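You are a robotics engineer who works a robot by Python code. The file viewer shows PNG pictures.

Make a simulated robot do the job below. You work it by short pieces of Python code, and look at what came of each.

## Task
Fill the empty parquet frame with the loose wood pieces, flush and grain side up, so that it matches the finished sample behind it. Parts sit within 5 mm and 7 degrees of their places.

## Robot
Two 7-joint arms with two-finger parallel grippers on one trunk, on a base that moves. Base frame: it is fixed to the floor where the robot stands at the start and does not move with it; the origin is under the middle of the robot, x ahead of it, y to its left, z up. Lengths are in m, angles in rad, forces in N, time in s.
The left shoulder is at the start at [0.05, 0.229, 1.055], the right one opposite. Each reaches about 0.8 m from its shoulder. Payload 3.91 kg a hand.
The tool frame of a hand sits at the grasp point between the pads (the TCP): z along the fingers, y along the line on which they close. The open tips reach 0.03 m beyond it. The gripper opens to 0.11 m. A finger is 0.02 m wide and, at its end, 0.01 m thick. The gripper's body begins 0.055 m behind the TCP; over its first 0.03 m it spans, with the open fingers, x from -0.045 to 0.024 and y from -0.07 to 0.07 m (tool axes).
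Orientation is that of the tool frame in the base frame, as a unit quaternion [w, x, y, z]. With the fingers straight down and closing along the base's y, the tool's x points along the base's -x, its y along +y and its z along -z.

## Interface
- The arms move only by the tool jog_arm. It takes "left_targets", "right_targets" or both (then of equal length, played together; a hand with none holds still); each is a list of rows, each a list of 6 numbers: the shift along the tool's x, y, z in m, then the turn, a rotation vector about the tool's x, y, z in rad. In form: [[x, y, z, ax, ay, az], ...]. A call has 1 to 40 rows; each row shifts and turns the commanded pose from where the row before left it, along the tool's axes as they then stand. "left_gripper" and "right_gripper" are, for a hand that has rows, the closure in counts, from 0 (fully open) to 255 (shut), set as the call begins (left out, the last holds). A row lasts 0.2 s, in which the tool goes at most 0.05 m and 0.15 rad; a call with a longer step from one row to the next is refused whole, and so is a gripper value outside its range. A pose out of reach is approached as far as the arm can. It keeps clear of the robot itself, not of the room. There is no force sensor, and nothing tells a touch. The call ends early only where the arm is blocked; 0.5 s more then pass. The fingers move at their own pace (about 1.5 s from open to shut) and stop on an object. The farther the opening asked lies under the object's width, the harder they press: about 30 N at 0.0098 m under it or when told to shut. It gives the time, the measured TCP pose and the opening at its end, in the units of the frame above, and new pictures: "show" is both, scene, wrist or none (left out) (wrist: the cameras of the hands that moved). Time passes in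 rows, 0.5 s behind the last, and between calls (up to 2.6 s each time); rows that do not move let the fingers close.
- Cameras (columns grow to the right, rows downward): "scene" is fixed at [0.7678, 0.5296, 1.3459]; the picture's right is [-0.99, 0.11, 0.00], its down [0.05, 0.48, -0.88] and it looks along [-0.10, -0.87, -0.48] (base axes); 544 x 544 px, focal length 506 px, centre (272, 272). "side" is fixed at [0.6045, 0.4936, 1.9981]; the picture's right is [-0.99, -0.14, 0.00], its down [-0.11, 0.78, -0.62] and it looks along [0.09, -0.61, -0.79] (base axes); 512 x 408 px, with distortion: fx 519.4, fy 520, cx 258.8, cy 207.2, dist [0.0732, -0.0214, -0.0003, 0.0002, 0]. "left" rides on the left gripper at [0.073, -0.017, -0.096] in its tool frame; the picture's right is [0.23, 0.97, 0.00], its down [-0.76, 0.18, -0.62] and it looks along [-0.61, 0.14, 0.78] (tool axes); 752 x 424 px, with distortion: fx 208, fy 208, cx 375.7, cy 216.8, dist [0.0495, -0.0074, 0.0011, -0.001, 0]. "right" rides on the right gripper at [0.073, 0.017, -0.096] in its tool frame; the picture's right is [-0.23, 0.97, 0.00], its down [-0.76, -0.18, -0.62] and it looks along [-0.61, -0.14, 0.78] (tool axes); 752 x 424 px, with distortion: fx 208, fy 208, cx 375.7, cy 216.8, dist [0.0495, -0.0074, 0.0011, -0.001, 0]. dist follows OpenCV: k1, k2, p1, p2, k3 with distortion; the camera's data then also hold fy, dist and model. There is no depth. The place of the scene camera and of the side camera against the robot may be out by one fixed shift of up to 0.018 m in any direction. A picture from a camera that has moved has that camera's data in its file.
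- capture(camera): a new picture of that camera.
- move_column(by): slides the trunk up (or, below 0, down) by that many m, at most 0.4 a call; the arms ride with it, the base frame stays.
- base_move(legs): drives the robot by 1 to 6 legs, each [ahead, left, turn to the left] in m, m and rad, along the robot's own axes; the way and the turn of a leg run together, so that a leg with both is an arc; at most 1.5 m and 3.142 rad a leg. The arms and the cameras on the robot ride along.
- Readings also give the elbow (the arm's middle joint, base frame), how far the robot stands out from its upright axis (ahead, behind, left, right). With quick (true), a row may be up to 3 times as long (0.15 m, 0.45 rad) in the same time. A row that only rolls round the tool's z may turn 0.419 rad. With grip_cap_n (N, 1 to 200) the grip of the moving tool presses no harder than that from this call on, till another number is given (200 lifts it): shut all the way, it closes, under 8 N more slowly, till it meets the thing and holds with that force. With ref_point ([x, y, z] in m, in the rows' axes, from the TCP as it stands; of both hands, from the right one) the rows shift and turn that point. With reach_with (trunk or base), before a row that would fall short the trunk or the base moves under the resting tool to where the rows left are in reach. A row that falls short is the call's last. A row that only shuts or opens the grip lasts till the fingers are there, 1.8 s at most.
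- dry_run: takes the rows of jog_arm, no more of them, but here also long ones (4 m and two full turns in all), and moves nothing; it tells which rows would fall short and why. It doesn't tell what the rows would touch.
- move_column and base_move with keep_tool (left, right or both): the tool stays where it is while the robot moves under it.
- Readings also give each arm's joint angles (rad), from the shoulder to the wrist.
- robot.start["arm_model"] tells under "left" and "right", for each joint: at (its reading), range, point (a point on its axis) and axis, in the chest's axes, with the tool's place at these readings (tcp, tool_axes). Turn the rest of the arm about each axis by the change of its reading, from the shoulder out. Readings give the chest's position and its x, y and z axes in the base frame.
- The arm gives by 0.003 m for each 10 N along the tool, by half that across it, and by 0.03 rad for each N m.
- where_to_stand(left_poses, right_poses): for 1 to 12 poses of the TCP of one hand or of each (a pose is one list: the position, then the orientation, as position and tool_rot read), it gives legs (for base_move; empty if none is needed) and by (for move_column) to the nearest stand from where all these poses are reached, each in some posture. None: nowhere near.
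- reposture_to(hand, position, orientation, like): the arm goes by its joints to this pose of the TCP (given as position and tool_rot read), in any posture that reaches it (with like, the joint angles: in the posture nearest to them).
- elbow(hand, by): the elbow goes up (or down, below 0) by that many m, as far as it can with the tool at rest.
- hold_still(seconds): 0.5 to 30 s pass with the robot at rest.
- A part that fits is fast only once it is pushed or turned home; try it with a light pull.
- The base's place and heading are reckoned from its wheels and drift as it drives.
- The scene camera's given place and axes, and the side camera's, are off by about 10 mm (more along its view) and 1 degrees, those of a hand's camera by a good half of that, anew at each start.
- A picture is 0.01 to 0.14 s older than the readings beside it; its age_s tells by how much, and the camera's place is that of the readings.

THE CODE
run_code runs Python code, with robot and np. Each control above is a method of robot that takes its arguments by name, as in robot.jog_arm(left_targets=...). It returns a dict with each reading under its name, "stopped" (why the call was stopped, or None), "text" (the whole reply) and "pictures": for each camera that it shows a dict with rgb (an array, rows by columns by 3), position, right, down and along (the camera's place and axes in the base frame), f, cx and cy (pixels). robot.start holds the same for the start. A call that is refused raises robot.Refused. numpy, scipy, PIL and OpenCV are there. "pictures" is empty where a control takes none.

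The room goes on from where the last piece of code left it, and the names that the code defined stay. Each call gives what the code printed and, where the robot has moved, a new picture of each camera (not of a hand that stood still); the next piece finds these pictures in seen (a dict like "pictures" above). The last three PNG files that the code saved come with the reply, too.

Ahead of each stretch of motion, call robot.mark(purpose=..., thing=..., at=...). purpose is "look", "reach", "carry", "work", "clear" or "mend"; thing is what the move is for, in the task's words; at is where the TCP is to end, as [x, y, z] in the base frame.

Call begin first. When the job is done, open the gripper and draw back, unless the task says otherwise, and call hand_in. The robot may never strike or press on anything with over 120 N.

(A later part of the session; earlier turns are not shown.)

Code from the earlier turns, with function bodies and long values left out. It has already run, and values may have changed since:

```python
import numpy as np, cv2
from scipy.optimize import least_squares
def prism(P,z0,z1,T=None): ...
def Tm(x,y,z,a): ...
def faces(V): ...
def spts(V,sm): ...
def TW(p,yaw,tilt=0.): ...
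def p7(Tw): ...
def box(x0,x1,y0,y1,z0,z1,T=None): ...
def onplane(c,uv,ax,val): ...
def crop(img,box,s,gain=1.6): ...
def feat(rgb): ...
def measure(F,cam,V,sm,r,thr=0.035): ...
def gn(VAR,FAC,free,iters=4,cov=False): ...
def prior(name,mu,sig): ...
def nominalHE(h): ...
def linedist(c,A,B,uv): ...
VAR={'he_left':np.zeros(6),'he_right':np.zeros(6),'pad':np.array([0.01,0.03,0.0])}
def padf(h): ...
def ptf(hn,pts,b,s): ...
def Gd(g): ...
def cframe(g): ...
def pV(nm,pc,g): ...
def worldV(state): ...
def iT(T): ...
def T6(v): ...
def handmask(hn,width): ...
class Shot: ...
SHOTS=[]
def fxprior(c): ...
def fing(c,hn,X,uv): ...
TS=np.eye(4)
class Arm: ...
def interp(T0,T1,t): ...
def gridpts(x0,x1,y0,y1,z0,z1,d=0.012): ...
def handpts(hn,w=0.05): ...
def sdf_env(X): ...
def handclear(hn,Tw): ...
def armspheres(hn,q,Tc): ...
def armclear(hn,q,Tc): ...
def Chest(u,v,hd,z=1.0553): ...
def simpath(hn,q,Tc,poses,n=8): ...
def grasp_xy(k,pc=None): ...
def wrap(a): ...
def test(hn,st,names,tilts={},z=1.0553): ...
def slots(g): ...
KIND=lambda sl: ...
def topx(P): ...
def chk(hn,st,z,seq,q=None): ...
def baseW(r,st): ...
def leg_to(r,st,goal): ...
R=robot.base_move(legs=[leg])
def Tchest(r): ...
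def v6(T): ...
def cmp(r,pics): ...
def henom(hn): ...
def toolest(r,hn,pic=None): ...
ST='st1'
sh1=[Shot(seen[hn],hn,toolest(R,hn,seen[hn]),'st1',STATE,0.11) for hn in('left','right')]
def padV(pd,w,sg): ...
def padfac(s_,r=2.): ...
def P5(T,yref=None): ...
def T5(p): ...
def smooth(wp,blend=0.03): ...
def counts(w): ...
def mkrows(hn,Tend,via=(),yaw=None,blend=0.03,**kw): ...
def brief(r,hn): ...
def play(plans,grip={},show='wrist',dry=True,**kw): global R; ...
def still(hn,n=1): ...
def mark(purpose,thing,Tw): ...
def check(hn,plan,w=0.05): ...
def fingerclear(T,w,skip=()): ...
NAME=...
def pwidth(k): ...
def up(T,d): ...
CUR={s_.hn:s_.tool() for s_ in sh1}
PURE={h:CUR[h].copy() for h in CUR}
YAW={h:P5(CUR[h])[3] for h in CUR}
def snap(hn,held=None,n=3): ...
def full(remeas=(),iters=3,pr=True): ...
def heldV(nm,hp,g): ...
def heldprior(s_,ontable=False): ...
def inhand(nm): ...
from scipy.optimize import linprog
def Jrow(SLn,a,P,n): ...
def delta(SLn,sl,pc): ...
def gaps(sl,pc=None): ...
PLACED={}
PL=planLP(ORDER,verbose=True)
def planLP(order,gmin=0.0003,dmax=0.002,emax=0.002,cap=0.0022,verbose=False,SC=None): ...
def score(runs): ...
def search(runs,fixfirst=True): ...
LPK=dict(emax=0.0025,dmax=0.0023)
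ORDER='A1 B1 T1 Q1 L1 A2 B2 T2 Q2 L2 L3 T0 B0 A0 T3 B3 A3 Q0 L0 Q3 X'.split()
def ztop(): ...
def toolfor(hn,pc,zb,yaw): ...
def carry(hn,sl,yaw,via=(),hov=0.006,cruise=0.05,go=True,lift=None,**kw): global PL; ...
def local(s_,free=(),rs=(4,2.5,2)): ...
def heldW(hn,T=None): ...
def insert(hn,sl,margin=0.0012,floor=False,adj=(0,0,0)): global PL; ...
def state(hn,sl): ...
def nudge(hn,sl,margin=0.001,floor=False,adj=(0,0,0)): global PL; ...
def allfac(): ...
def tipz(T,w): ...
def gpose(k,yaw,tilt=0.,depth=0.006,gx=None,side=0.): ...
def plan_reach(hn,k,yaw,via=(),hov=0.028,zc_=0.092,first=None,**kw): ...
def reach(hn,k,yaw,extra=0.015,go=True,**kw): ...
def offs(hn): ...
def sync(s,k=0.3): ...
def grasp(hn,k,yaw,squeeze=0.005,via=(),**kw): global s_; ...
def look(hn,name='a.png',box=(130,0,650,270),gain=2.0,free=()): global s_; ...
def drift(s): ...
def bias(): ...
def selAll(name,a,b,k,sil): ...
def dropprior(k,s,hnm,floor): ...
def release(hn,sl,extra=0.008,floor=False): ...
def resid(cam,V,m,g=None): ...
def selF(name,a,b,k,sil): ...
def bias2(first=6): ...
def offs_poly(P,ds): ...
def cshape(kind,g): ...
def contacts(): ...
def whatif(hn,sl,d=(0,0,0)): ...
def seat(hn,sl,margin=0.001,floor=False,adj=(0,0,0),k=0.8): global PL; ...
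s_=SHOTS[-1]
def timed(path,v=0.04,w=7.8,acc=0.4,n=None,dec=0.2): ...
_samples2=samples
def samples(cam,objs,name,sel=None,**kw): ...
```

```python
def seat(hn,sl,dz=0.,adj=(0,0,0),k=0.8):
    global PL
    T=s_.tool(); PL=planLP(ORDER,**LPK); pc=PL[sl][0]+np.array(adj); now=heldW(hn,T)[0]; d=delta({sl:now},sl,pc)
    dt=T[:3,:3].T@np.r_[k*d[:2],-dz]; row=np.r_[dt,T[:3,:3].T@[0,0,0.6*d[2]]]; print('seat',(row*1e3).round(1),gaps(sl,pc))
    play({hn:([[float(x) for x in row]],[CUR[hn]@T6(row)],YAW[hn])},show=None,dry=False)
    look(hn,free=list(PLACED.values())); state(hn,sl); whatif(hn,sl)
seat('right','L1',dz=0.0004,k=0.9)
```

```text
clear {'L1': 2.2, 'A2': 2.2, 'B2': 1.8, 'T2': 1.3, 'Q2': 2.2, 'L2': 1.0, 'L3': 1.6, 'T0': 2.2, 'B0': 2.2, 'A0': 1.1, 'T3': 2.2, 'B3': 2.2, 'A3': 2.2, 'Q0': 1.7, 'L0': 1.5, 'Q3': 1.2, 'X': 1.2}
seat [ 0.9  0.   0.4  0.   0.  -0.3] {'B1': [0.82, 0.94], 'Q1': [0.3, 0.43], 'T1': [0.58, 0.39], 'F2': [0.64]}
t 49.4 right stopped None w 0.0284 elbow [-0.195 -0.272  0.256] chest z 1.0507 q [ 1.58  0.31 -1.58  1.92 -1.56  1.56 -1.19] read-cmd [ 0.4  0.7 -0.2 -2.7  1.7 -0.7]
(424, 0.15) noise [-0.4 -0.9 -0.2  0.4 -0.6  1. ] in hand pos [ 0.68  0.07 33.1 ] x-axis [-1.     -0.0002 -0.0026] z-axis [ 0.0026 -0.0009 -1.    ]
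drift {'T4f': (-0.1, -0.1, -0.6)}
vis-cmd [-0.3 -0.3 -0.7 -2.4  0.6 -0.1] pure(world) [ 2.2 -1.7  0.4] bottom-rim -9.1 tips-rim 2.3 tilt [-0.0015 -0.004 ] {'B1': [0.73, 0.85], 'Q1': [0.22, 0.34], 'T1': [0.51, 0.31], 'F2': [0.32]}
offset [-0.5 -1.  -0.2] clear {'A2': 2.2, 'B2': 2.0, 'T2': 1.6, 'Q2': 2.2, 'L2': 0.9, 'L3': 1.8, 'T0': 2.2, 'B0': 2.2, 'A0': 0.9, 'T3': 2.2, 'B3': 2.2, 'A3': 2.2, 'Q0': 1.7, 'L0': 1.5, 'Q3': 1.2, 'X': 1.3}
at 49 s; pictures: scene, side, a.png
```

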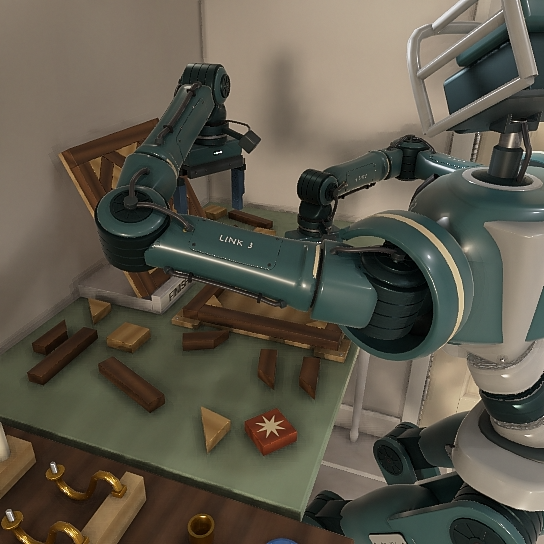

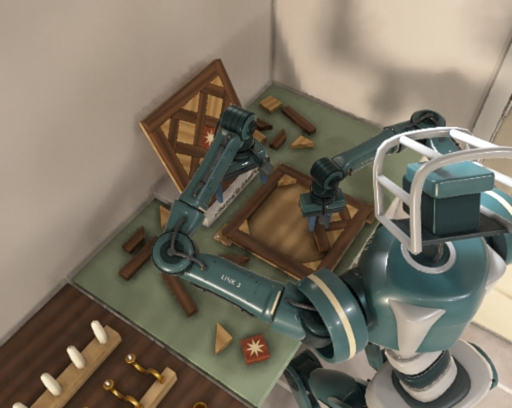

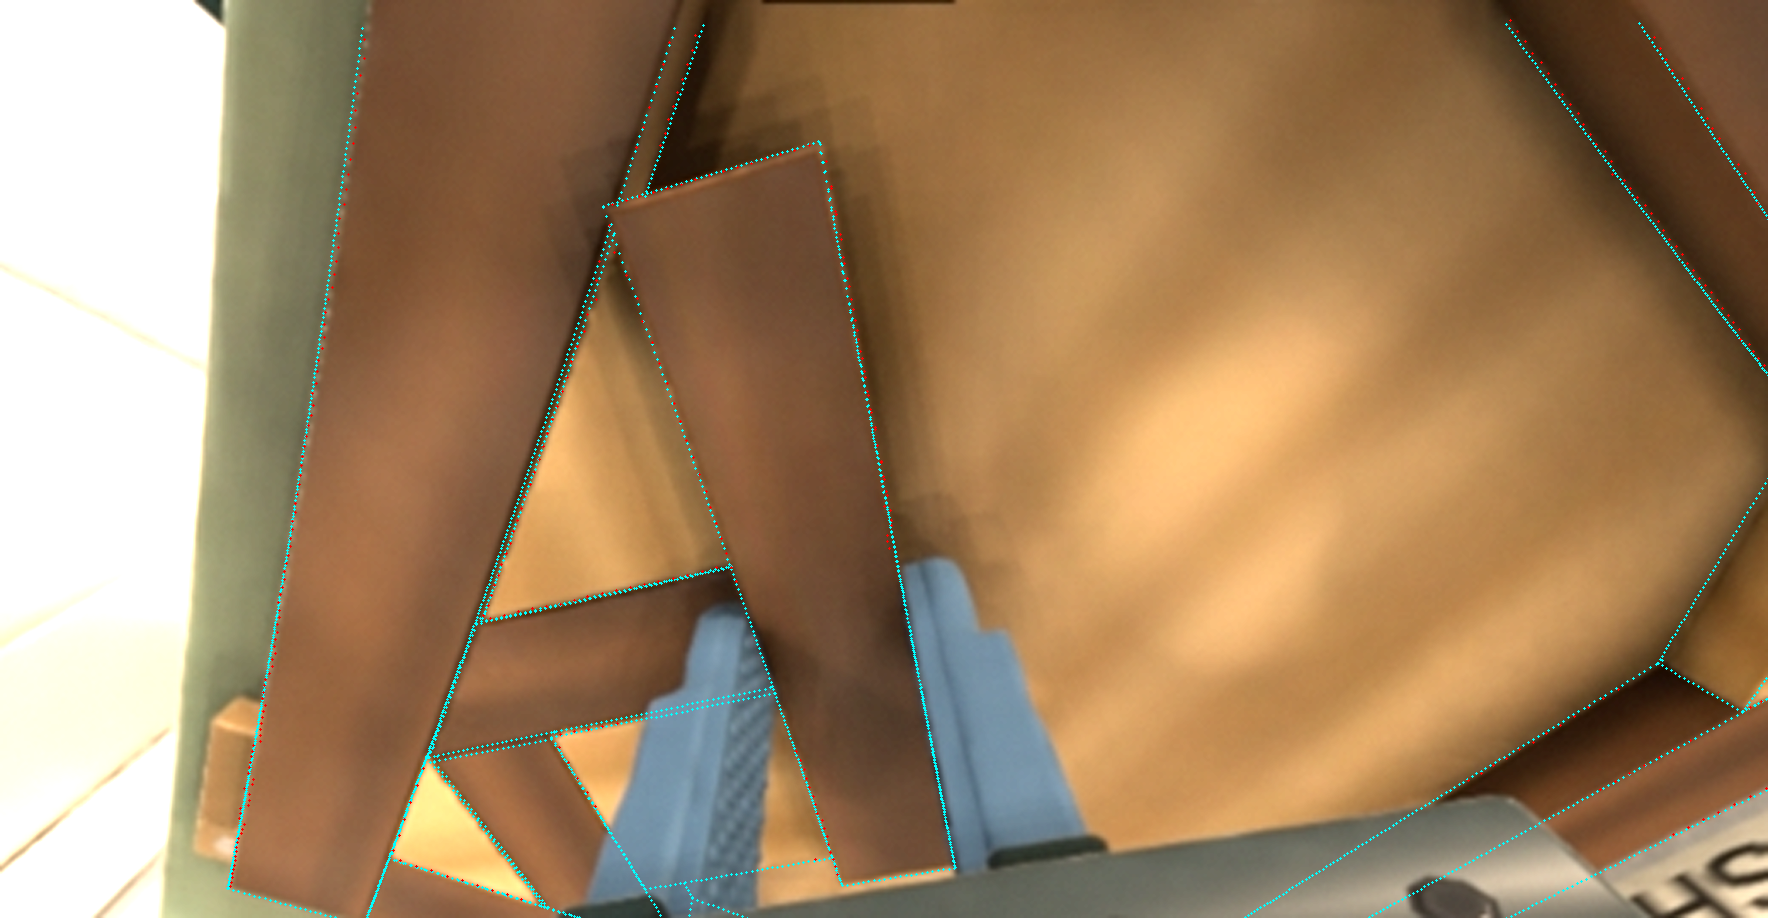

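```python
release('right','L1',0.008)
full(SHOTS[-6:])
print({s:(delta(slots(VAR['G']),s,VAR[k])*1e3).round(1) for s,k in PLACED.items()})
SC=contacts()
def score(runs):
    c=planLP(sum(runs,[]),verbose=None,SC=SC,emax=0.003,dmax=0.0025); return -np.sum(np.exp(-2.5*c)),c
for txt in['A2 B2 T2 Q2 L2 L3|T0 B0 A0|T3 B3 A3 Q0 L0 Q3|X','L2 T2 B2 A2 Q2 L3|A0 B0 T0|T3 B3 A3 Q0 L0 Q3|X','L2 T2 B2 A2 Q2 L3|T3 B3 A3 Q3 Q0 L0|A0 B0 T0 X','L2 T2 B2 A2 Q2 L3|X A0 B0 T0|Q0 L0 T3 B3 Q3 A3','L2 T2 B2 A2 Q2 L3 X|A0 B0 T0|Q0 L0 T3 B3 Q3 A3']:
    search([x.split() for x in txt.split('|')],False)
```

```text
t 50.0 right stopped None w 0.0361 elbow [-0.2   -0.27   0.251] chest z 1.0507 q [ 1.58  0.31 -1.58  1.92 -1.57  1.56 -1.19] read-cmd [ 0.7  0.2  0.8 -2.3  1.8 -0.7]
(440, 0.14) noise [-0.4 -0.5 -0.1 -0.4  0.2  0.1] 
drift {'T4f': (-0.0, -0.0, -3.7), 'Q3f': (-0.2, 0.0, 0.8), 'L4f': (0.0, 0.0, 0.0)}
moved [ 0.3  0.2 -1.1] {'B1': [1.06, 1.22], 'Q1': [0.56, 0.61], 'T1': [0.94, 0.68], 'F2': [0.66]}
arm error now [ 0.16 -0.67 -0.18] [ 2.7 -0.9  0.8]
G [ 55.99  29.75   0.87  19.8    8.83 243.12  32.19  39.99   0.46   0.1   -0.02   0.29   1.01   0.15   0.03] [0.08 0.1  0.1  0.11 0.11 0.19 0.03 0.26 0.1  0.02 0.06 0.1  0.13 0.11 0.09]
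st1 [ 631.43 -388.15  799.73 -455.12] [0.14 0.16 0.35 0.65]
he_left [ -1.49   1.24  -9.58  -4.87 -10.92   5.82] [0.2  0.3  0.34 1.23 1.18 1.03]
he_right [-1.42  1.2   3.92 -7.94 11.82  6.98] [0.08 0.22 0.29 0.41 0.49 0.53]
pad [ 9.59 30.11  0.66] [0.08 0.35 0.08]
{'A1': array([ 1. , -0.4, -1.5]), 'B1': array([-0.5, -0.8,  4.3]), 'T1': array([ 0.3, -1.1,  2.9]), 'Q1': array([ 0.2, -0.7, -1.6]), 'L1': array([-0.2, -0.9, -1.1])}
-0.419 [['A2', 'B2', 'T2', 'Q2', 'L2', 'L3'], ['T0', 'B0', 'A0'], ['T3', 'B3', 'A3', 'Q0', 'L0', 'Q3'], ['X']] [2.2 2.2 1.8 2.2 0.9 2.1 2.2 2.2 0.9 2.2 2.2 2.2 1.6 1.4 1.1 1.2]
-0.411 [['T2', 'B2', 'A2', 'Q2', 'L2', 'L3'], ['T0', 'B0', 'A0'], ['T3', 'B3', 'A3', 'Q0', 'L0', 'Q3'], ['X']] [2.2 2.2 2.2 2.2 0.9 2.1 2.2 2.2 0.9 2.2 2.2 2.2 1.6 1.4 1.1 1.2]
-0.448 [['T2', 'B2', 'A2', 'Q2', 'L2', 'L3'], ['T3', 'B3', 'Q3', 'A3', 'L0', 'Q0'], ['A0', 'T0', 'B0', 'X']] [2.2 2.2 2.2 2.2 0.9 2.2 2.2 2.2 2.2 1.2 1.2 2.2 0.9 2.2 1.2 1.1]
-0.419 [['T2', 'B2', 'A2', 'Q2', 'L2', 'L3'], ['T0', 'X', 'B0', 'A0'], ['T3', 'B3', 'Q3', 'L0', 'Q0', 'A3']] [2.2 2.2 2.2 2.2 0.9 2.2 2.2 1.3 2.2 0.9 2.2 2.2 2.2 1.3 1.5 1. ]
-0.326 [['T2', 'B2', 'A2', 'Q2', 'L2', 'X', 'L3'], ['T0', 'B0', 'A0'], ['Q0', 'T3', 'B3', 'Q3', 'A3', 'L0']] [2.2 2.2 2.2 2.2 0.9 2.2 1.9 2.2 2.2 0.9 1.6 2.2 2.2 2.2 1.5 1.4]
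at 50 s; pictures: scene, right, side, b.png
```

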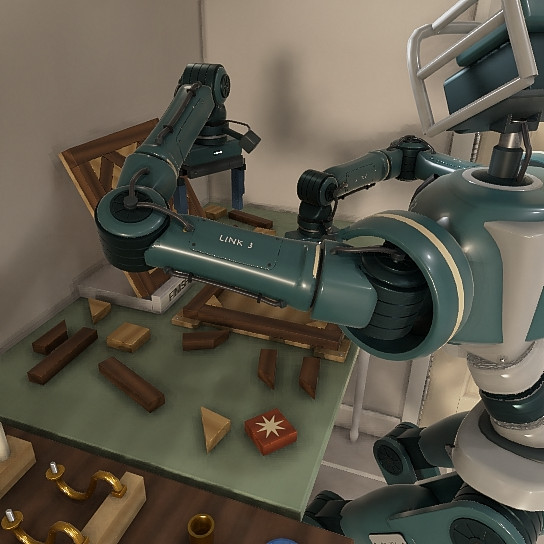

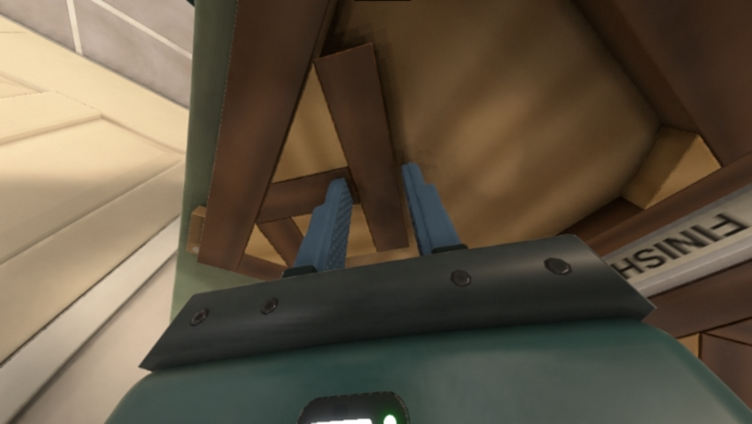

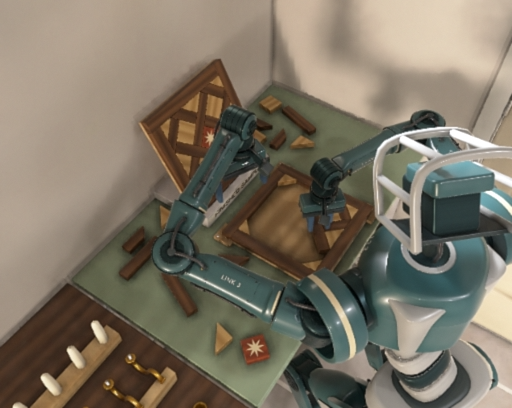

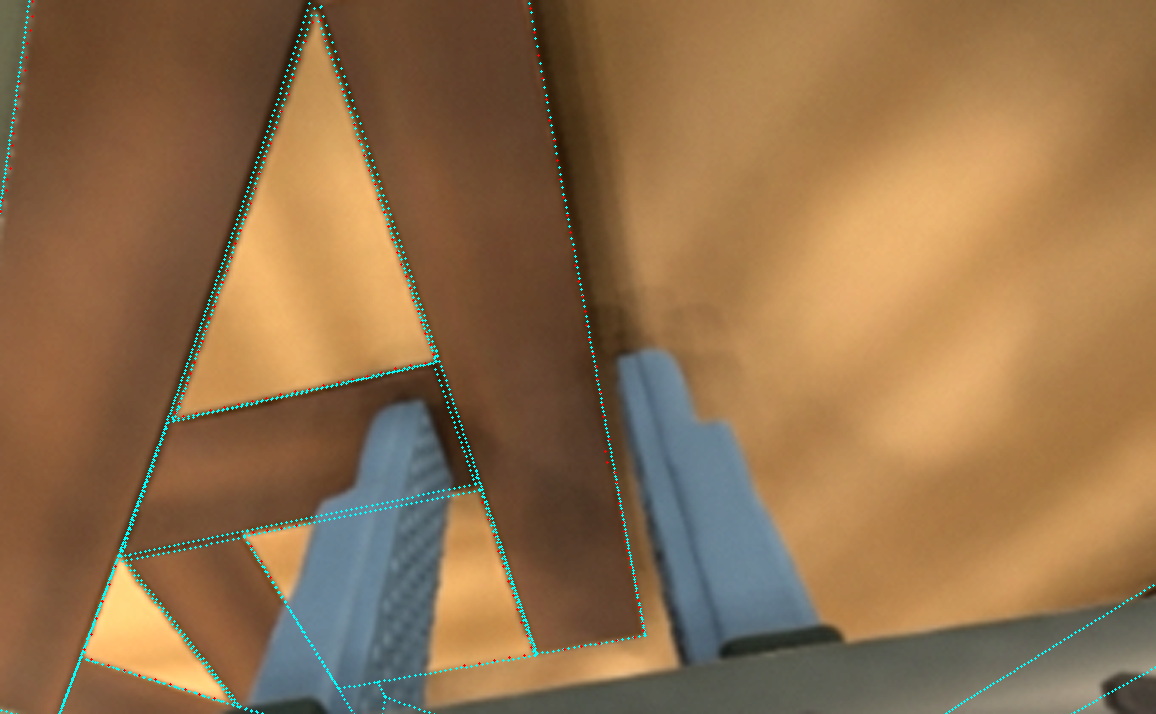

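```python
def planLP(order,gmin=0.0002,dmax=0.002,emax=0.002,cap=0.0022,verbose=False,SC=None):
    SLn,C=SC or contacts(); D={s:delta(SLn,s,VAR[k]) for s,k in PLACED.items()}; order=[s for s in order if s not in D]; ix={s:i for i,s in enumerate(order)}
    N=len(order); K=13; NV=K*N; A=[];b=[]
    def add(terms,rhs):
        r=np.zeros(NV)
        for i,v in terms: r[i]+=v
        A.append(r); b.append(rhs)
    for a,bb,P,n,g0 in C:
        g=g0*1e3; terms=[]; mem=[]
        for x,sg in((a,-1),(bb,1)):
            if x[0] in 'FC': continue
            J=Jrow(SLn,x,P,n)*sg
            if x in D: g+=J@D[x]*1e3
            else: J=J*[1,1,1e3/60.]; terms+=[(K*ix[x]+j,-J[j]) for j in range(3)]; mem.append((ix[x],J))
        if not mem: continue
        i,J=max(mem,key=lambda m:m[0])
        add(terms+[(K*i+11,-1)],g-gmin*1e3); add(terms+[(K*i+3,-J[0]),(K*i+4,-J[1]),(K*i+5,1)],g)
    c=np.zeros(NV); bounds=[]
    for i,s in enumerate(order):
        o=K*i
        for x0 in np.arange(0.2,2.3,0.2): e=np.exp(-2*x0); add([(o+12,1),(o+5,-2*e)],-e-2*e*x0)
        for j in range(5): add([(o+j,1),(o+6+j,-1)],0); add([(o+j,-1),(o+6+j,-1)],0)
        for an in np.arange(8)*np.pi/4: add([(o,np.cos(an)),(o+1,np.sin(an)),(o+11,-1)],dmax*1e3)
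        c[o+12]=-20; c[o+6:o+8]=0.03; c[o+8]=1.5; c[o+9:o+11]=0.04; c[o+11]=40
        bounds+=[(None,None)]*3+[(-emax*1e3,emax*1e3)]*2+[(None,cap*1e3)]+[(0,None)]*6+[(None,None)]
    r=linprog(c,np.array(A),np.array(b),bounds=bounds,method='highs'); x=r.x.reshape(N,K)
    if verbose is None: return x[:,5]
    if verbose:
        for s,v in zip(order,x): print(s,'d',v[:3].round(1),'entry',v[3:5].round(1),'clear',v[5].round(2),'slack',v[11].round(2))
    else: print('clear',{s:round(float(v[5]),1) for s,v in zip(order,x)})
    return {s:(SLn[s]+v[:3]*[1e-3,1e-3,1/60.],v[3:5]*1e-3) for s,v in zip(order,x)}
print([round(((s.tool()@[0,-0.02,0.03,1])[2]-ztop())*1e3,2) for s in SHOTS[9:12]+SHOTS[21:23]])
for txt in['A2 B2 T2 Q2 L2 L3|X T0 B0 A0|T3 B3 A3 Q0 L0 Q3','T2 B2 A2 Q2 L2 L3|A0 B0 T0 X|T3 B3 Q3 A3 Q0 L0','A0 B0 T0 X|A2 B2 T2 Q2 L2 L3|T3 B3 A3 Q3 Q0 L0','A0 B0 T0 X|L2 T2 B2 A2 Q2 L3|Q0 L0 T3 B3 A3 Q3','A2 B2 T2 Q2|L2 X L3 A0 B0 T0|T3 B3 A3 Q3 Q0 L0']:
    search([x.split() for x in txt.split('|')],False)
W=baseW(R,ST); s1=(W[0,3],W[1,3],np.degrees(np.arctan2(W[1,0],W[0,0]))); print(s1)
chk('left',s1,1.26,[('X',-39,0,'X',-45),('S4',-81,0,'A0',45),('S3',-75,0,'B0',-45),('T2',-57,0,'T0',0),('L2',-22,0,'L2',45),('L1',-90,0,'L3',-45)])
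```

```text
[np.float64(1.0), np.float64(0.89), np.float64(0.53), np.float64(1.3), np.float64(1.47)]
-0.382 [['A2', 'B2', 'T2', 'Q2', 'L2', 'L3'], ['X', 'T0', 'B0', 'A0'], ['T3', 'B3', 'A3', 'Q0', 'L0', 'Q3']] [2.2 2.  1.9 2.2 1.  2.  1.3 2.2 2.2 0.9 2.2 2.2 2.2 1.7 1.4 1.1]
-0.372 [['T2', 'B2', 'A2', 'Q2', 'L2', 'L3'], ['T0', 'B0', 'A0', 'X'], ['T3', 'B3', 'Q3', 'A3', 'Q0', 'L0']] [2.2 2.2 2.1 2.2 1.  2.1 2.2 2.2 0.9 1.2 2.2 2.2 2.2 1.1 1.7 1.4]
-0.308 [['T0', 'B0', 'A0', 'X'], ['A2', 'B2', 'T2', 'Q2', 'L2', 'L3'], ['T3', 'B3', 'A3', 'Q3', 'Q0', 'L0']] [2.2 2.2 0.9 2.2 2.2 2.1 1.8 2.2 1.  1.9 2.2 2.2 2.2 1.7 1.6 1.3]
-0.3 [['T0', 'B0', 'A0', 'X'], ['T2', 'B2', 'A2', 'Q2', 'L2', 'L3'], ['Q0', 'T3', 'B3', 'A3', 'L0', 'Q3']] [2.2 2.2 0.9 2.2 2.2 2.2 2.1 2.2 1.  1.9 1.6 2.2 2.2 2.2 1.3 1.7]
-0.3 [['A2', 'B2', 'T2', 'Q2'], ['L2', 'X', 'L3', 'T0', 'B0', 'A0'], ['T3', 'B3', 'A3', 'Q3', 'Q0', 'L0']] [2.2 2.1 1.8 2.2 1.  2.2 1.8 2.2 2.2 0.9 2.2 2.2 2.2 1.7 1.7 1.4]
(np.float64(-0.3819808920129221), np.float64(0.15735934349628677), np.float64(-25.905315382521486))
left (np.float64(-0.3819808920129221), np.float64(0.15735934349628677), np.float64(-25.905315382521486)) 1.26 shoulder [-0.237  0.342  0.461]
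   X yaw  -39 err 0.016 q [ 0.7  1.5 -1.8  2.4  0.5 -0.9  1.1] arm [0.26 0.57 0.18 0.22 0.15] hand [0.282 0.59  0.14  0.119]
   X yaw  -45 err 0.016 q [ 0.9  0.3 -1.4  1.5  1.  -1.5  0.9] arm [0.31 0.44 0.24 0.23 0.17] hand [0.347 0.436 0.181 0.159]
   S4 yaw  -81 err 0.003 q [ 0.7  0.9 -1.7  2.3  0.6 -1.4  0.6] arm [0.31 0.44 0.25 0.24 0.15] hand [0.358 0.461 0.207 0.184]
   A0 yaw   45 err 0.003 q [ 0.5  0.4 -1.2  2.   0.6 -1.8  2.5] arm [0.34 0.53 0.32 0.3  0.11] hand [0.442 0.487 0.271 0.248]
   S3 yaw  -75 err 0.000 q [ 0.7  1.  -1.5  2.2  0.8 -1.3  0.4] arm [0.34 0.53 0.29 0.27 0.11] hand [0.395 0.513 0.231 0.21 ]
   B0 yaw  -45 err 0.000 q [ 0.8  0.6 -1.4  1.9  0.9 -1.5  1. ] arm [0.32 0.54 0.27 0.26 0.17] hand [0.381 0.531 0.213 0.191]
   T2 yaw  -57 err 0.000 q [ 0.6  1.5 -1.5  2.2  0.8 -0.9  0.4] arm [0.32 0.54 0.28 0.27 0.15] hand [0.375 0.562 0.229 0.206]
   T0 yaw    0 err 0.000 q [ 0.8  0.6 -1.3  1.9  0.9 -1.5  1.6] arm [0.32 0.54 0.24 0.23 0.17] hand [0.359 0.539 0.193 0.171]
   L2 yaw  -22 err 0.000 q [ 0.7  1.2 -1.2  1.7  1.2 -1.1  0.5] arm [0.21 0.54 0.2  0.23 0.15] hand [0.216 0.564 0.161 0.142]
   L2 yaw   45 err 0.000 q [ 0.9  0.1 -1.3  1.3  0.8 -1.6  2.3] arm [0.21 0.38 0.19 0.23 0.16] hand [0.23  0.338 0.135 0.113]
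   L1 yaw  -90 err 0.000 q [ 1.   0.8 -1.3  0.8  1.4 -1.2 -1.1] arm [0.06 0.38 0.09 0.2  0.15] hand [0.059 0.391 0.05  0.061]
   L3 yaw  -45 err 0.000 q [ 1.   0.3 -1.4  1.4  1.  -1.4  0.7] arm [0.06 0.44 0.09 0.19 0.17] hand [0.08  0.436 0.04  0.055]
at 50 s; pictures: none, as the robot has not moved
```

```python
TIP=0.031
o='A2 B2 T2 Q2 L2 X L3 T0 B0 A0 T3 B3 A3 Q3 Q0 L0'.split(); P_=planLP(o,verbose=True,**LPK)
def simgaps(o,P_):
    keep=dict(PLACED)
    for s in o:
        if s in keep: continue
        print(s,'entry',gaps(s,P_[s][0]+np.r_[P_[s][1],0])); VAR['_'+s]=P_[s][0]; PLACED[s]='_'+s
    for s in list(PLACED):
        if s not in keep: PLACED.pop(s); VAR.pop('_'+s)
simgaps(o,P_)
```

```text
A2 d [ 0.5  0.4 -0. ] entry [-2.   1.1] clear 2.2 slack 0.0
B2 d [ 0.7 -0.4 -0. ] entry [-2.5  1.7] clear 1.91 slack 0.0
T2 d [ 0.9 -0.3 -0. ] entry [-2.5  1.3] clear 1.54 slack 0.0
Q2 d [ 0.2 -1.  -0. ] entry [-0.   2.5] clear 1.97 slack 0.0
L2 d [-0.1 -0.6 -0. ] entry [1.4 0.8] clear 1.04 slack 0.0
X d [ 0.3 -1.1 -0. ] entry [-0.6  2.1] clear 2.2 slack 0.0
L3 d [-0.3 -1.6 -0. ] entry [-0.5  2.5] clear 1.58 slack 0.0
T0 d [ 0.2 -0.  -0. ] entry [-0.  -1.7] clear 2.2 slack 0.0
B0 d [ 0.6  0.5 -0. ] entry [-0.1 -2.5] clear 2.2 slack 0.0
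A0 d [-0. -0. -0.] entry [ 0.2 -0.7] clear 0.9 slack 0.0
T3 d [-0.   0.3 -0. ] entry [-1.7  1.3] clear 2.2 slack 0.0
B3 d [ 0.5 -0.3 -0. ] entry [-2.   1.7] clear 2.2 slack 0.0
A3 d [-0.   0.1 -0. ] entry [-2.5 -1.6] clear 2.2 slack 0.0
Q3 d [ 1.1 -0.3 -0. ] entry [-1.7 -0. ] clear 1.66 slack 0.0
Q0 d [ 0.2 -0.  -0. ] entry [ 0.4 -0.5] clear 1.68 slack 0.0
L0 d [ 0.2 -0.7 -0. ] entry [-0. -0.] clear 1.43 slack 0.0
A2 entry {'F0': [2.2, 2.2], 'F3': [2.2], 'C3': [2.42, 2.42]}
B2 entry {'A2': [1.91, 1.91], 'F3': [1.91, 1.91]}
T2 entry {'B2': [1.54, 1.54], 'F3': [1.54, 1.54]}
Q2 entry {'A2': [1.97, 1.97], 'B2': [1.97, 1.97]}
L2 entry {'A1': [1.84, 1.8], 'L1': [1.38, 1.35], 'B2': [1.04, 1.04], 'Q1': [1.04, 1.13], 'Q2': [1.04, 1.04], 'T2': [1.04, 1.04], 'F3': [1.04]}
X entry {'L1': [2.26, 2.2], 'L2': [2.2, 2.2]}
L3 entry {'A2': [2.35, 2.35], 'L2': [1.58, 1.58], 'Q2': [1.58, 1.58], 'X': [1.58, 1.58], 'F0': [1.58]}
T0 entry {'F1': [2.2, 2.2]}
B0 entry {'T0': [2.2, 2.2], 'F1': [2.7, 2.7]}
A0 entry {'B0': [2.03, 2.03], 'L1': [0.9, 0.93], 'F1': [1.35], 'C1': [0.9, 0.9], 'F2': [0.9, 0.9]}
T3 entry {'L3': [2.2, 2.2], 'F0': [2.2, 2.2]}
B3 entry {'L3': [2.2, 2.2], 'T3': [2.85, 2.85], 'F0': [2.2, 2.2]}
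A3 entry {'B3': [2.2, 2.2], 'F0': [3.19], 'C0': [3.12, 3.12], 'F1': [2.2, 2.2]}
Q3 entry {'A3': [1.66, 1.66], 'B3': [1.66, 1.66], 'L3': [1.66, 1.66]}
Q0 entry {'A0': [1.68, 1.68], 'B0': [1.68, 1.68], 'L1': [1.74, 1.68]}
L0 entry {'B0': [1.43, 1.43], 'Q0': [1.43, 1.43], 'T0': [1.43, 1.43], 'L1': [1.43, 1.47], 'L3': [1.43, 1.43], 'Q3': [1.43, 1.43], 'X': [1.43, 1.43], 'F1': [1.43], 'A3': [1.5, 1.5]}
at 50 s; pictures: none, as the robot has not moved
```

```python
for txt in['L2 T2 B2 A2 Q2 X L3 T0 B0 A0 T3 B3 A3 Q3 Q0 L0','L2 T2 B2 Q2 A2 X L3 T0 B0 A0 T3 B3 A3 Q3 Q0 L0','T0 B0 A0 L2 X T2 B2 A2 Q2 L3 Q0 T3 B3 A3 L0 Q3','A0 B0 T0 X L2 T2 B2 A2 Q2 L3 Q0 T3 B3 A3 L0 Q3','A0 B0 T0 L2 X A2 T2 B2 Q2 L3 T3 B3 A3 Q3 Q0 L0']:
    o=txt.split(); P_=planLP(o,emax=0.0035,dmax=0.0025); 
o='L2 T2 B2 A2 Q2 X L3 T0 B0 A0 T3 B3 A3 Q3 Q0 L0'.split(); P_=planLP(o,verbose=True,emax=0.0035,dmax=0.0025); simgaps(o,P_)
```

```text
clear {'L2': 1.8, 'T2': 2.2, 'B2': 2.2, 'A2': 2.2, 'Q2': 1.0, 'X': 2.2, 'L3': 2.1, 'T0': 2.2, 'B0': 2.2, 'A0': 0.9, 'T3': 2.2, 'B3': 2.2, 'A3': 2.2, 'Q3': 1.7, 'Q0': 1.6, 'L0': 1.3}
clear {'L2': 1.8, 'T2': 2.2, 'B2': 2.2, 'Q2': 2.2, 'A2': 1.0, 'X': 2.2, 'L3': 2.1, 'T0': 2.2, 'B0': 2.2, 'A0': 0.9, 'T3': 2.2, 'B3': 2.2, 'A3': 2.2, 'Q3': 1.7, 'Q0': 1.6, 'L0': 1.3}
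clear {'T0': 2.2, 'B0': 2.2, 'A0': 0.9, 'L2': 1.8, 'X': 2.2, 'T2': 2.2, 'B2': 2.2, 'A2': 2.2, 'Q2': 1.0, 'L3': 2.1, 'Q0': 1.6, 'T3': 2.2, 'B3': 2.2, 'A3': 2.2, 'L0': 1.3, 'Q3': 1.7}
clear {'A0': 0.9, 'B0': 2.2, 'T0': 1.9, 'X': 2.2, 'L2': 1.8, 'T2': 2.2, 'B2': 2.2, 'A2': 2.2, 'Q2': 1.0, 'L3': 2.1, 'Q0': 1.6, 'T3': 2.2, 'B3': 2.2, 'A3': 2.2, 'L0': 1.3, 'Q3': 1.7}
clear {'A0': 0.9, 'B0': 2.2, 'T0': 1.9, 'L2': 1.8, 'X': 2.2, 'A2': 2.2, 'T2': 2.2, 'B2': 1.0, 'Q2': 1.0, 'L3': 2.1, 'T3': 2.2, 'B3': 2.2, 'A3': 2.2, 'Q3': 1.7, 'Q0': 1.6, 'L0': 1.3}
L2 d [-0.4 -0.3 -0. ] entry [3.5 1.3] clear 1.77 slack 0.0
T2 d [ 0.3 -0.  -0. ] entry [3.1 1.7] clear 2.2 slack 0.0
B2 d [-0.3 -0.5 -0. ] entry [3.5 2. ] clear 2.2 slack 0.0
A2 d [ 0.1 -0.  -0. ] entry [-1.6  2.5] clear 2.2 slack 0.0
Q2 d [-0.3 -0.4 -0. ] entry [-0.   0.1] clear 1.04 slack 0.0
X d [ 0.1 -0.9 -0. ] entry [-0.7  2.1] clear 2.2 slack 0.0
L3 d [-0.5 -1.4 -0. ] entry [-0.8  3.5] clear 2.1 slack 0.0
T0 d [-0.  0. -0.] entry [-0.  -1.8] clear 2.2 slack 0.0
B0 d [ 0.4  0.5 -0. ] entry [-0.  -2.6] clear 2.2 slack 0.0
A0 d [-0. -0. -0.] entry [ 0.2 -0.7] clear 0.9 slack 0.0
T3 d [-0.   1.1 -0. ] entry [-1.7  0.5] clear 2.2 slack 0.0
B3 d [-0. -0. -0.] entry [-1.5  1.4] clear 2.2 slack 0.0
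A3 d [-0.   0.1 -0. ] entry [-3.3 -1.6] clear 2.2 slack 0.0
Q3 d [ 1. -0. -0.] entry [-1.9  0. ] clear 1.66 slack 0.0
Q0 d [-0.  0. -0.] entry [ 0.4 -0.5] clear 1.61 slack 0.0
L0 d [-0.1 -0.6 -0. ] entry [-0. -0.] clear 1.33 slack 0.0
L2 entry {'A1': [3.62, 3.58], 'L1': [2.12, 2.09], 'Q1': [1.77, 1.86], 'F3': [1.77]}
T2 entry {'L2': [2.2, 2.2], 'F3': [2.2, 2.2]}
B2 entry {'L2': [2.2, 2.2], 'T2': [4.09, 4.09], 'F3': [2.2, 2.2]}
A2 entry {'B2': [2.2, 2.2], 'F0': [2.2, 2.2], 'F3': [3.21], 'C3': [3.13, 3.13]}
Q2 entry {'A2': [1.04, 1.04], 'B2': [1.04, 1.04], 'L2': [1.04, 1.04]}
X entry {'L1': [2.26, 2.2], 'L2': [2.2, 2.2]}
L3 entry {'A2': [3.6, 3.6], 'L2': [2.1, 2.1], 'Q2': [2.1, 2.1], 'X': [2.1, 2.1], 'F0': [2.1]}
T0 entry {'F1': [2.2, 2.2]}
B0 entry {'T0': [2.2, 2.2], 'F1': [2.79, 2.79]}
A0 entry {'B0': [1.88, 1.88], 'L1': [0.9, 0.93], 'F1': [1.35], 'C1': [0.9, 0.9], 'F2': [0.9, 0.9]}
T3 entry {'L3': [2.2, 2.2], 'F0': [2.2, 2.2]}
B3 entry {'L3': [2.2, 2.2], 'T3': [2.29, 2.29], 'F0': [2.2, 2.2]}
A3 entry {'B3': [2.2, 2.2], 'F0': [3.97], 'C0': [3.68, 3.68], 'F1': [2.2, 2.2]}
Q3 entry {'A3': [1.66, 1.66], 'B3': [1.66, 1.66], 'L3': [1.66, 1.66]}
Q0 entry {'A0': [1.61, 1.61], 'B0': [1.61, 1.61], 'L1': [1.67, 1.61]}
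L0 entry {'B0': [1.33, 1.33], 'Q0': [1.33, 1.33], 'T0': [1.33, 1.33], 'L1': [1.33, 1.37], 'L3': [1.33, 1.33], 'Q3': [1.33, 1.33], 'X': [1.33, 1.33], 'F1': [1.33], 'A3': [1.6, 1.6]}
at 50 s; pictures: none, as the robot has not moved
```

```python
ORDER='L2 T2 B2 A2 Q2 X L3 T0 B0 A0 T3 B3 A3 Q3 Q0 L0'.split(); LPK=dict(emax=0.0035,dmax=0.0025)
OCC={'_sample':prism(np.array([(-1,-1),(1,-1),(1,1),(-1,1)])*0.154,-0.029,0,TS),'_stand':box(0.203,0.405,-0.154,0.154,0,0.025),'_lip':box(0.203,0.22,-0.154,0.154,0,0.045)}
def sync(s,k=0.35):
    hn=s.hn; L=[o for o in SHOTS if o.hn==hn and o.st==ST and hasattr(o,'pure') and not getattr(o,'contact',False)][-12:]; tp=np.array([0,0,0.03,1])
    A=[(o.tool(),o.pure,0.9**(len(L)-1-i)) for i,o in enumerate(L)]; c0=(PURE[hn]@tp)[:3]; Tc=Tm(*c0,0)
    def f(d):
        D=Tc@T6(d)@iT(Tc); return np.concatenate([w*np.r_[((T@tp)-(D@Pp@tp))[:3]/0.0006,cv2.Rodrigues(T[:3,:3]@(D@Pp)[:3,:3].T)[0].ravel()/0.003] for T,Pp,w in A]+[d[3:]/0.005])
    r=least_squares(f,np.zeros(6),loss='soft_l1',x_scale=1e-3); C=Tc@T6(r.x)@iT(Tc)@PURE[hn]; T=s.tool()
    e=((T@tp)-(C@tp))[:3]; print('arm error now',(e*1e3).round(2),(cv2.Rodrigues(T[:3,:3]@C[:3,:3].T)[0].ravel()*1e3).round(1))
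    if not getattr(s,'contact',False): C[:3,3]+=k*e
    CUR[hn]=C
sync(s_)
CUR['left']=sh1[0].tool(); PURE['left']=CUR['left'].copy(); sh1[0].pure=PURE['left'].copy()
p0=P5(CUR['right'],YAW['right'])
pr_=mkrows('right',TW((-0.13,-0.28,0.13),-70),via=[p0+[0,0,0.05,0,0]],yaw=-70,blend=0.03); check('right',pr_)
pl_,Tg=plan_reach('left','L2',-22,depth=0.0065); check('left',pl_,0.11); print(fingerclear(Tg,0.045))
mark('reach',NAME['L'],Tg)
play({'right':pr_,'left':pl_},{'left':0.045})
look('left',free=['L2'],box=(100,0,650,280)); s_.extra+=padfac(s_); full([s_])
```

```text
arm error now [-0.09 -0.14 -0.48] [ 1.6 -0.5  1. ]
check right 12 rows; err 0.000 q [ 1.67  1.09 -1.47  1.94 -1.46  1.73 -1.51] elbow [-0.409 -0.379  0.27 ] arm [0.411 0.046 0.3   0.288 0.161] hand [0.407 0.164 0.243 0.221]
check left 10 rows; err 0.000 q [ 1.4   1.44 -1.35  1.94  1.57 -1.63  0.57] elbow [-0.05   0.59   0.245] arm [0.212 0.588 0.199 0.247 0.145] hand [0.216 0.574 0.157 0.141]
{'L2': 0.0081}
t 52.9 right stopped None w 0.0361 elbow [-0.412 -0.379  0.274] chest z 1.0546 q [ 1.68  1.09 -1.48  1.96 -1.46  1.72 -1.5 ] read-cmd [ 2.6  0.1 -0.7 -1.  -1.7 -1. ]
t 52.9 left stopped None w 0.0455 elbow [-0.049  0.591  0.251] chest z 1.0546 q [ 1.58  1.44 -1.56  1.94  1.58 -1.59  0.56] read-cmd [-1.1 -0.   0.4  4.4  3.  -2.3]
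(396, 0.15) noise [ 0.1  0.1  0.3  1.2 -1.1  0.3] 
G [ 55.96  29.73   0.83  19.82   8.77 243.16  32.2   39.93   0.48   0.1   -0.04   0.27   1.02   0.17   0.05] [0.08 0.1  0.1  0.11 0.1  0.17 0.03 0.23 0.1  0.02 0.06 0.1  0.13 0.1  0.09]
st1 [ 631.41 -388.23  799.68 -455.01] [0.12 0.15 0.35 0.59]
he_left [ -1.52   1.24  -9.5   -5.08 -11.     5.83] [0.17 0.29 0.33 1.11 1.01 0.89]
he_right [-1.42  1.22  4.02 -7.9  11.86  6.95] [0.08 0.22 0.28 0.41 0.46 0.49]
pad [ 9.56 30.03  0.59] [0.08 0.34 0.07]
at 53 s; pictures: scene, right, left, side, a.png
```

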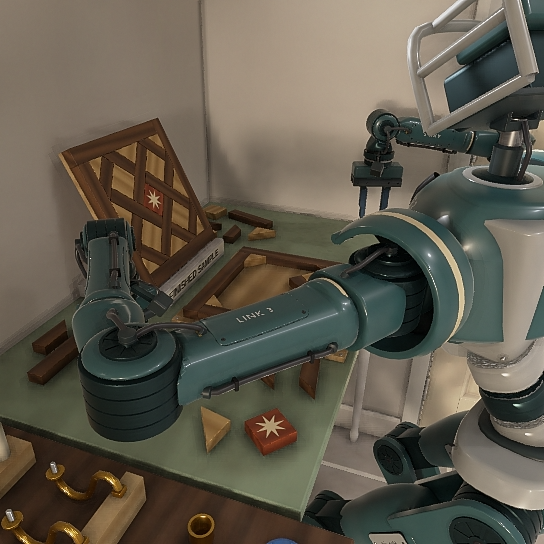

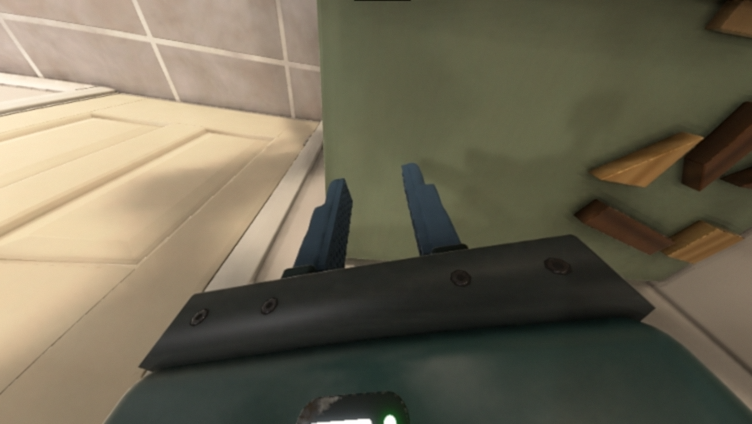

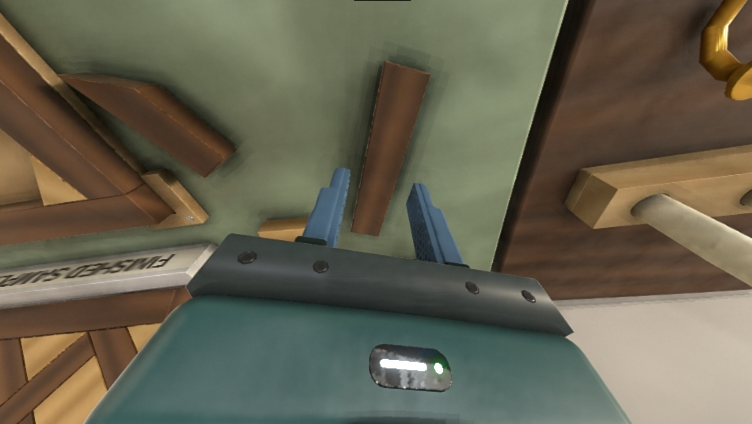

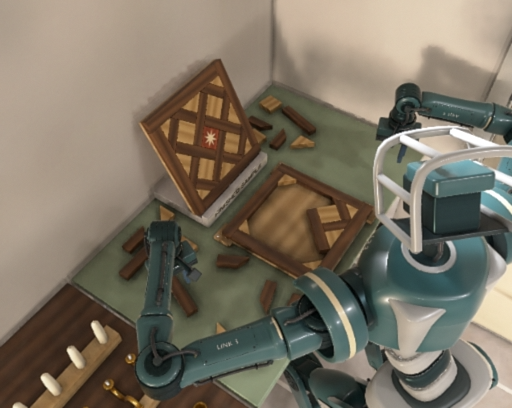

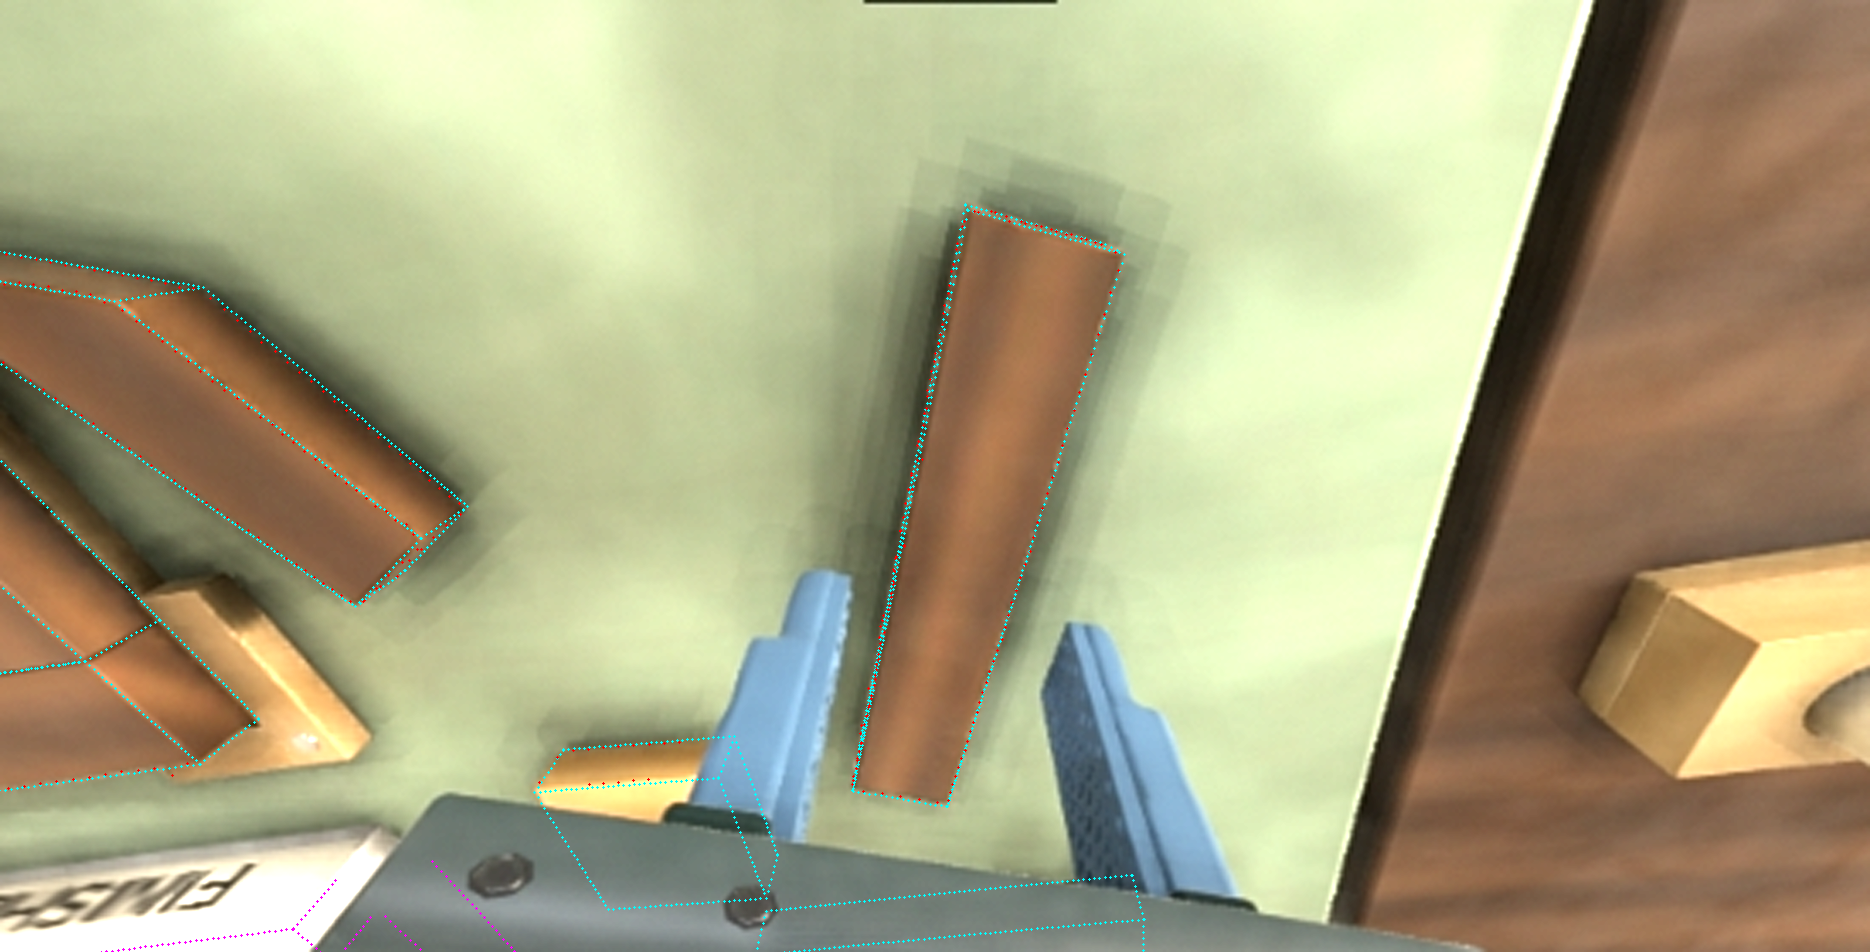

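```python
grasp('left','L2',-22,squeeze=0.006,depth=0.0065)
carry('left','L2',45); look('left',free=list(PLACED.values()),gain=1.6); full([s_]); sync(s_); state('left','L2')
```

```text
arm error now [ 0.45 -0.24 -0.11] [-0.8  3.5  2.2]
fingers {'L2': 0.0083}
t 53.8 left stopped None w 0.0455 elbow [-0.048  0.591  0.253] chest z 1.0546 q [ 1.53  1.44 -1.59  1.94  1.55 -1.52  0.56] read-cmd [-0.3  1.5 -0.9  3.6  4.7 -2. ]
t 54.6 left stopped None w 0.0284 elbow [-0.051  0.59   0.251] chest z 1.0546 q [ 1.53  1.45 -1.59  1.95  1.54 -1.51  0.57] read-cmd [-0.3  1.3 -1.  -3.1 -3.  -3.7]
(298, 0.12) in hand pos [ 0.02 -0.04 33.93] x-axis [-1.     -0.001   0.0029] z-axis [-0.0029  0.0024 -1.    ] width 0.0289
arm error now [0.1  0.15 0.24] [ 1.7 -2.2  1.1]
clear {'L2': 1.8, 'T2': 2.2, 'B2': 2.2, 'A2': 2.2, 'Q2': 1.1, 'X': 2.2, 'L3': 2.1, 'T0': 2.2, 'B0': 2.2, 'A0': 0.9, 'T3': 2.2, 'B3': 2.2, 'A3': 2.2, 'Q3': 1.7, 'Q0': 1.6, 'L0': 1.4}
check left 16 rows; err 0.000 q [ 1.61  0.17 -1.57  1.53  1.61 -1.58  2.6 ] elbow [0.055 0.235 0.267] arm [0.212 0.379 0.179 0.207 0.154] hand [0.215 0.339 0.131 0.109]
piece passes {}
t 58.2 left stopped None w 0.0284 elbow [0.055 0.235 0.266] chest z 1.0529 q [ 1.62  0.17 -1.58  1.54  1.62 -1.57  2.6 ] read-cmd [ 1.7  0.1 -0.3  2.7 -0.7  2.6]
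(655, 0.17) noise [-0.1  0.6 -0.3  0.4 -0.6  0.4] in hand pos [ 0.06 -0.06 33.96] x-axis [-1.     -0.0017  0.0032] z-axis [-0.0032  0.0019 -1.    ]
drift {'T4f': (-0.2, 0.2, -1.4), 'Q3f': (-0.1, 0.1, 1.9), 'L4f': (-0.0, 0.1, -0.5)}
G [ 56.    29.72   0.78  19.88   8.73 243.33  32.22  39.99   0.43   0.13  -0.02   0.26   1.09   0.19   0.07] [0.08 0.1  0.09 0.11 0.09 0.15 0.03 0.23 0.09 0.02 0.05 0.09 0.13 0.09 0.08]
st1 [ 631.49 -388.31  799.64 -455.38] [0.11 0.14 0.33 0.53]
he_left [ -1.51   1.32  -9.63  -5.02 -11.01   6.36] [0.14 0.26 0.3  0.9  0.82 0.73]
he_right [-1.41  1.24  3.94 -8.03 11.79  7.13] [0.08 0.21 0.27 0.4  0.44 0.47]
pad [ 9.56 29.95  0.6 ] [0.08 0.33 0.07]
arm error now [-0.8  -0.52  0.24] [-0.2 -2.  -0.9]
vis-cmd [ 0.6  0.2 -0.2  1.6 -1.3  0.8] pure(world) [-1.  -0.8  0.9] bottom-rim 6.6 tips-rim 19.5 tilt [-0.0014  0.0011] {'A1': [1.76, 1.91], 'L1': [1.32, 1.38], 'Q1': [1.09, 0.95], 'F3': [1.42]}
at 58 s; pictures: scene, left, side, b.png, a.png
```

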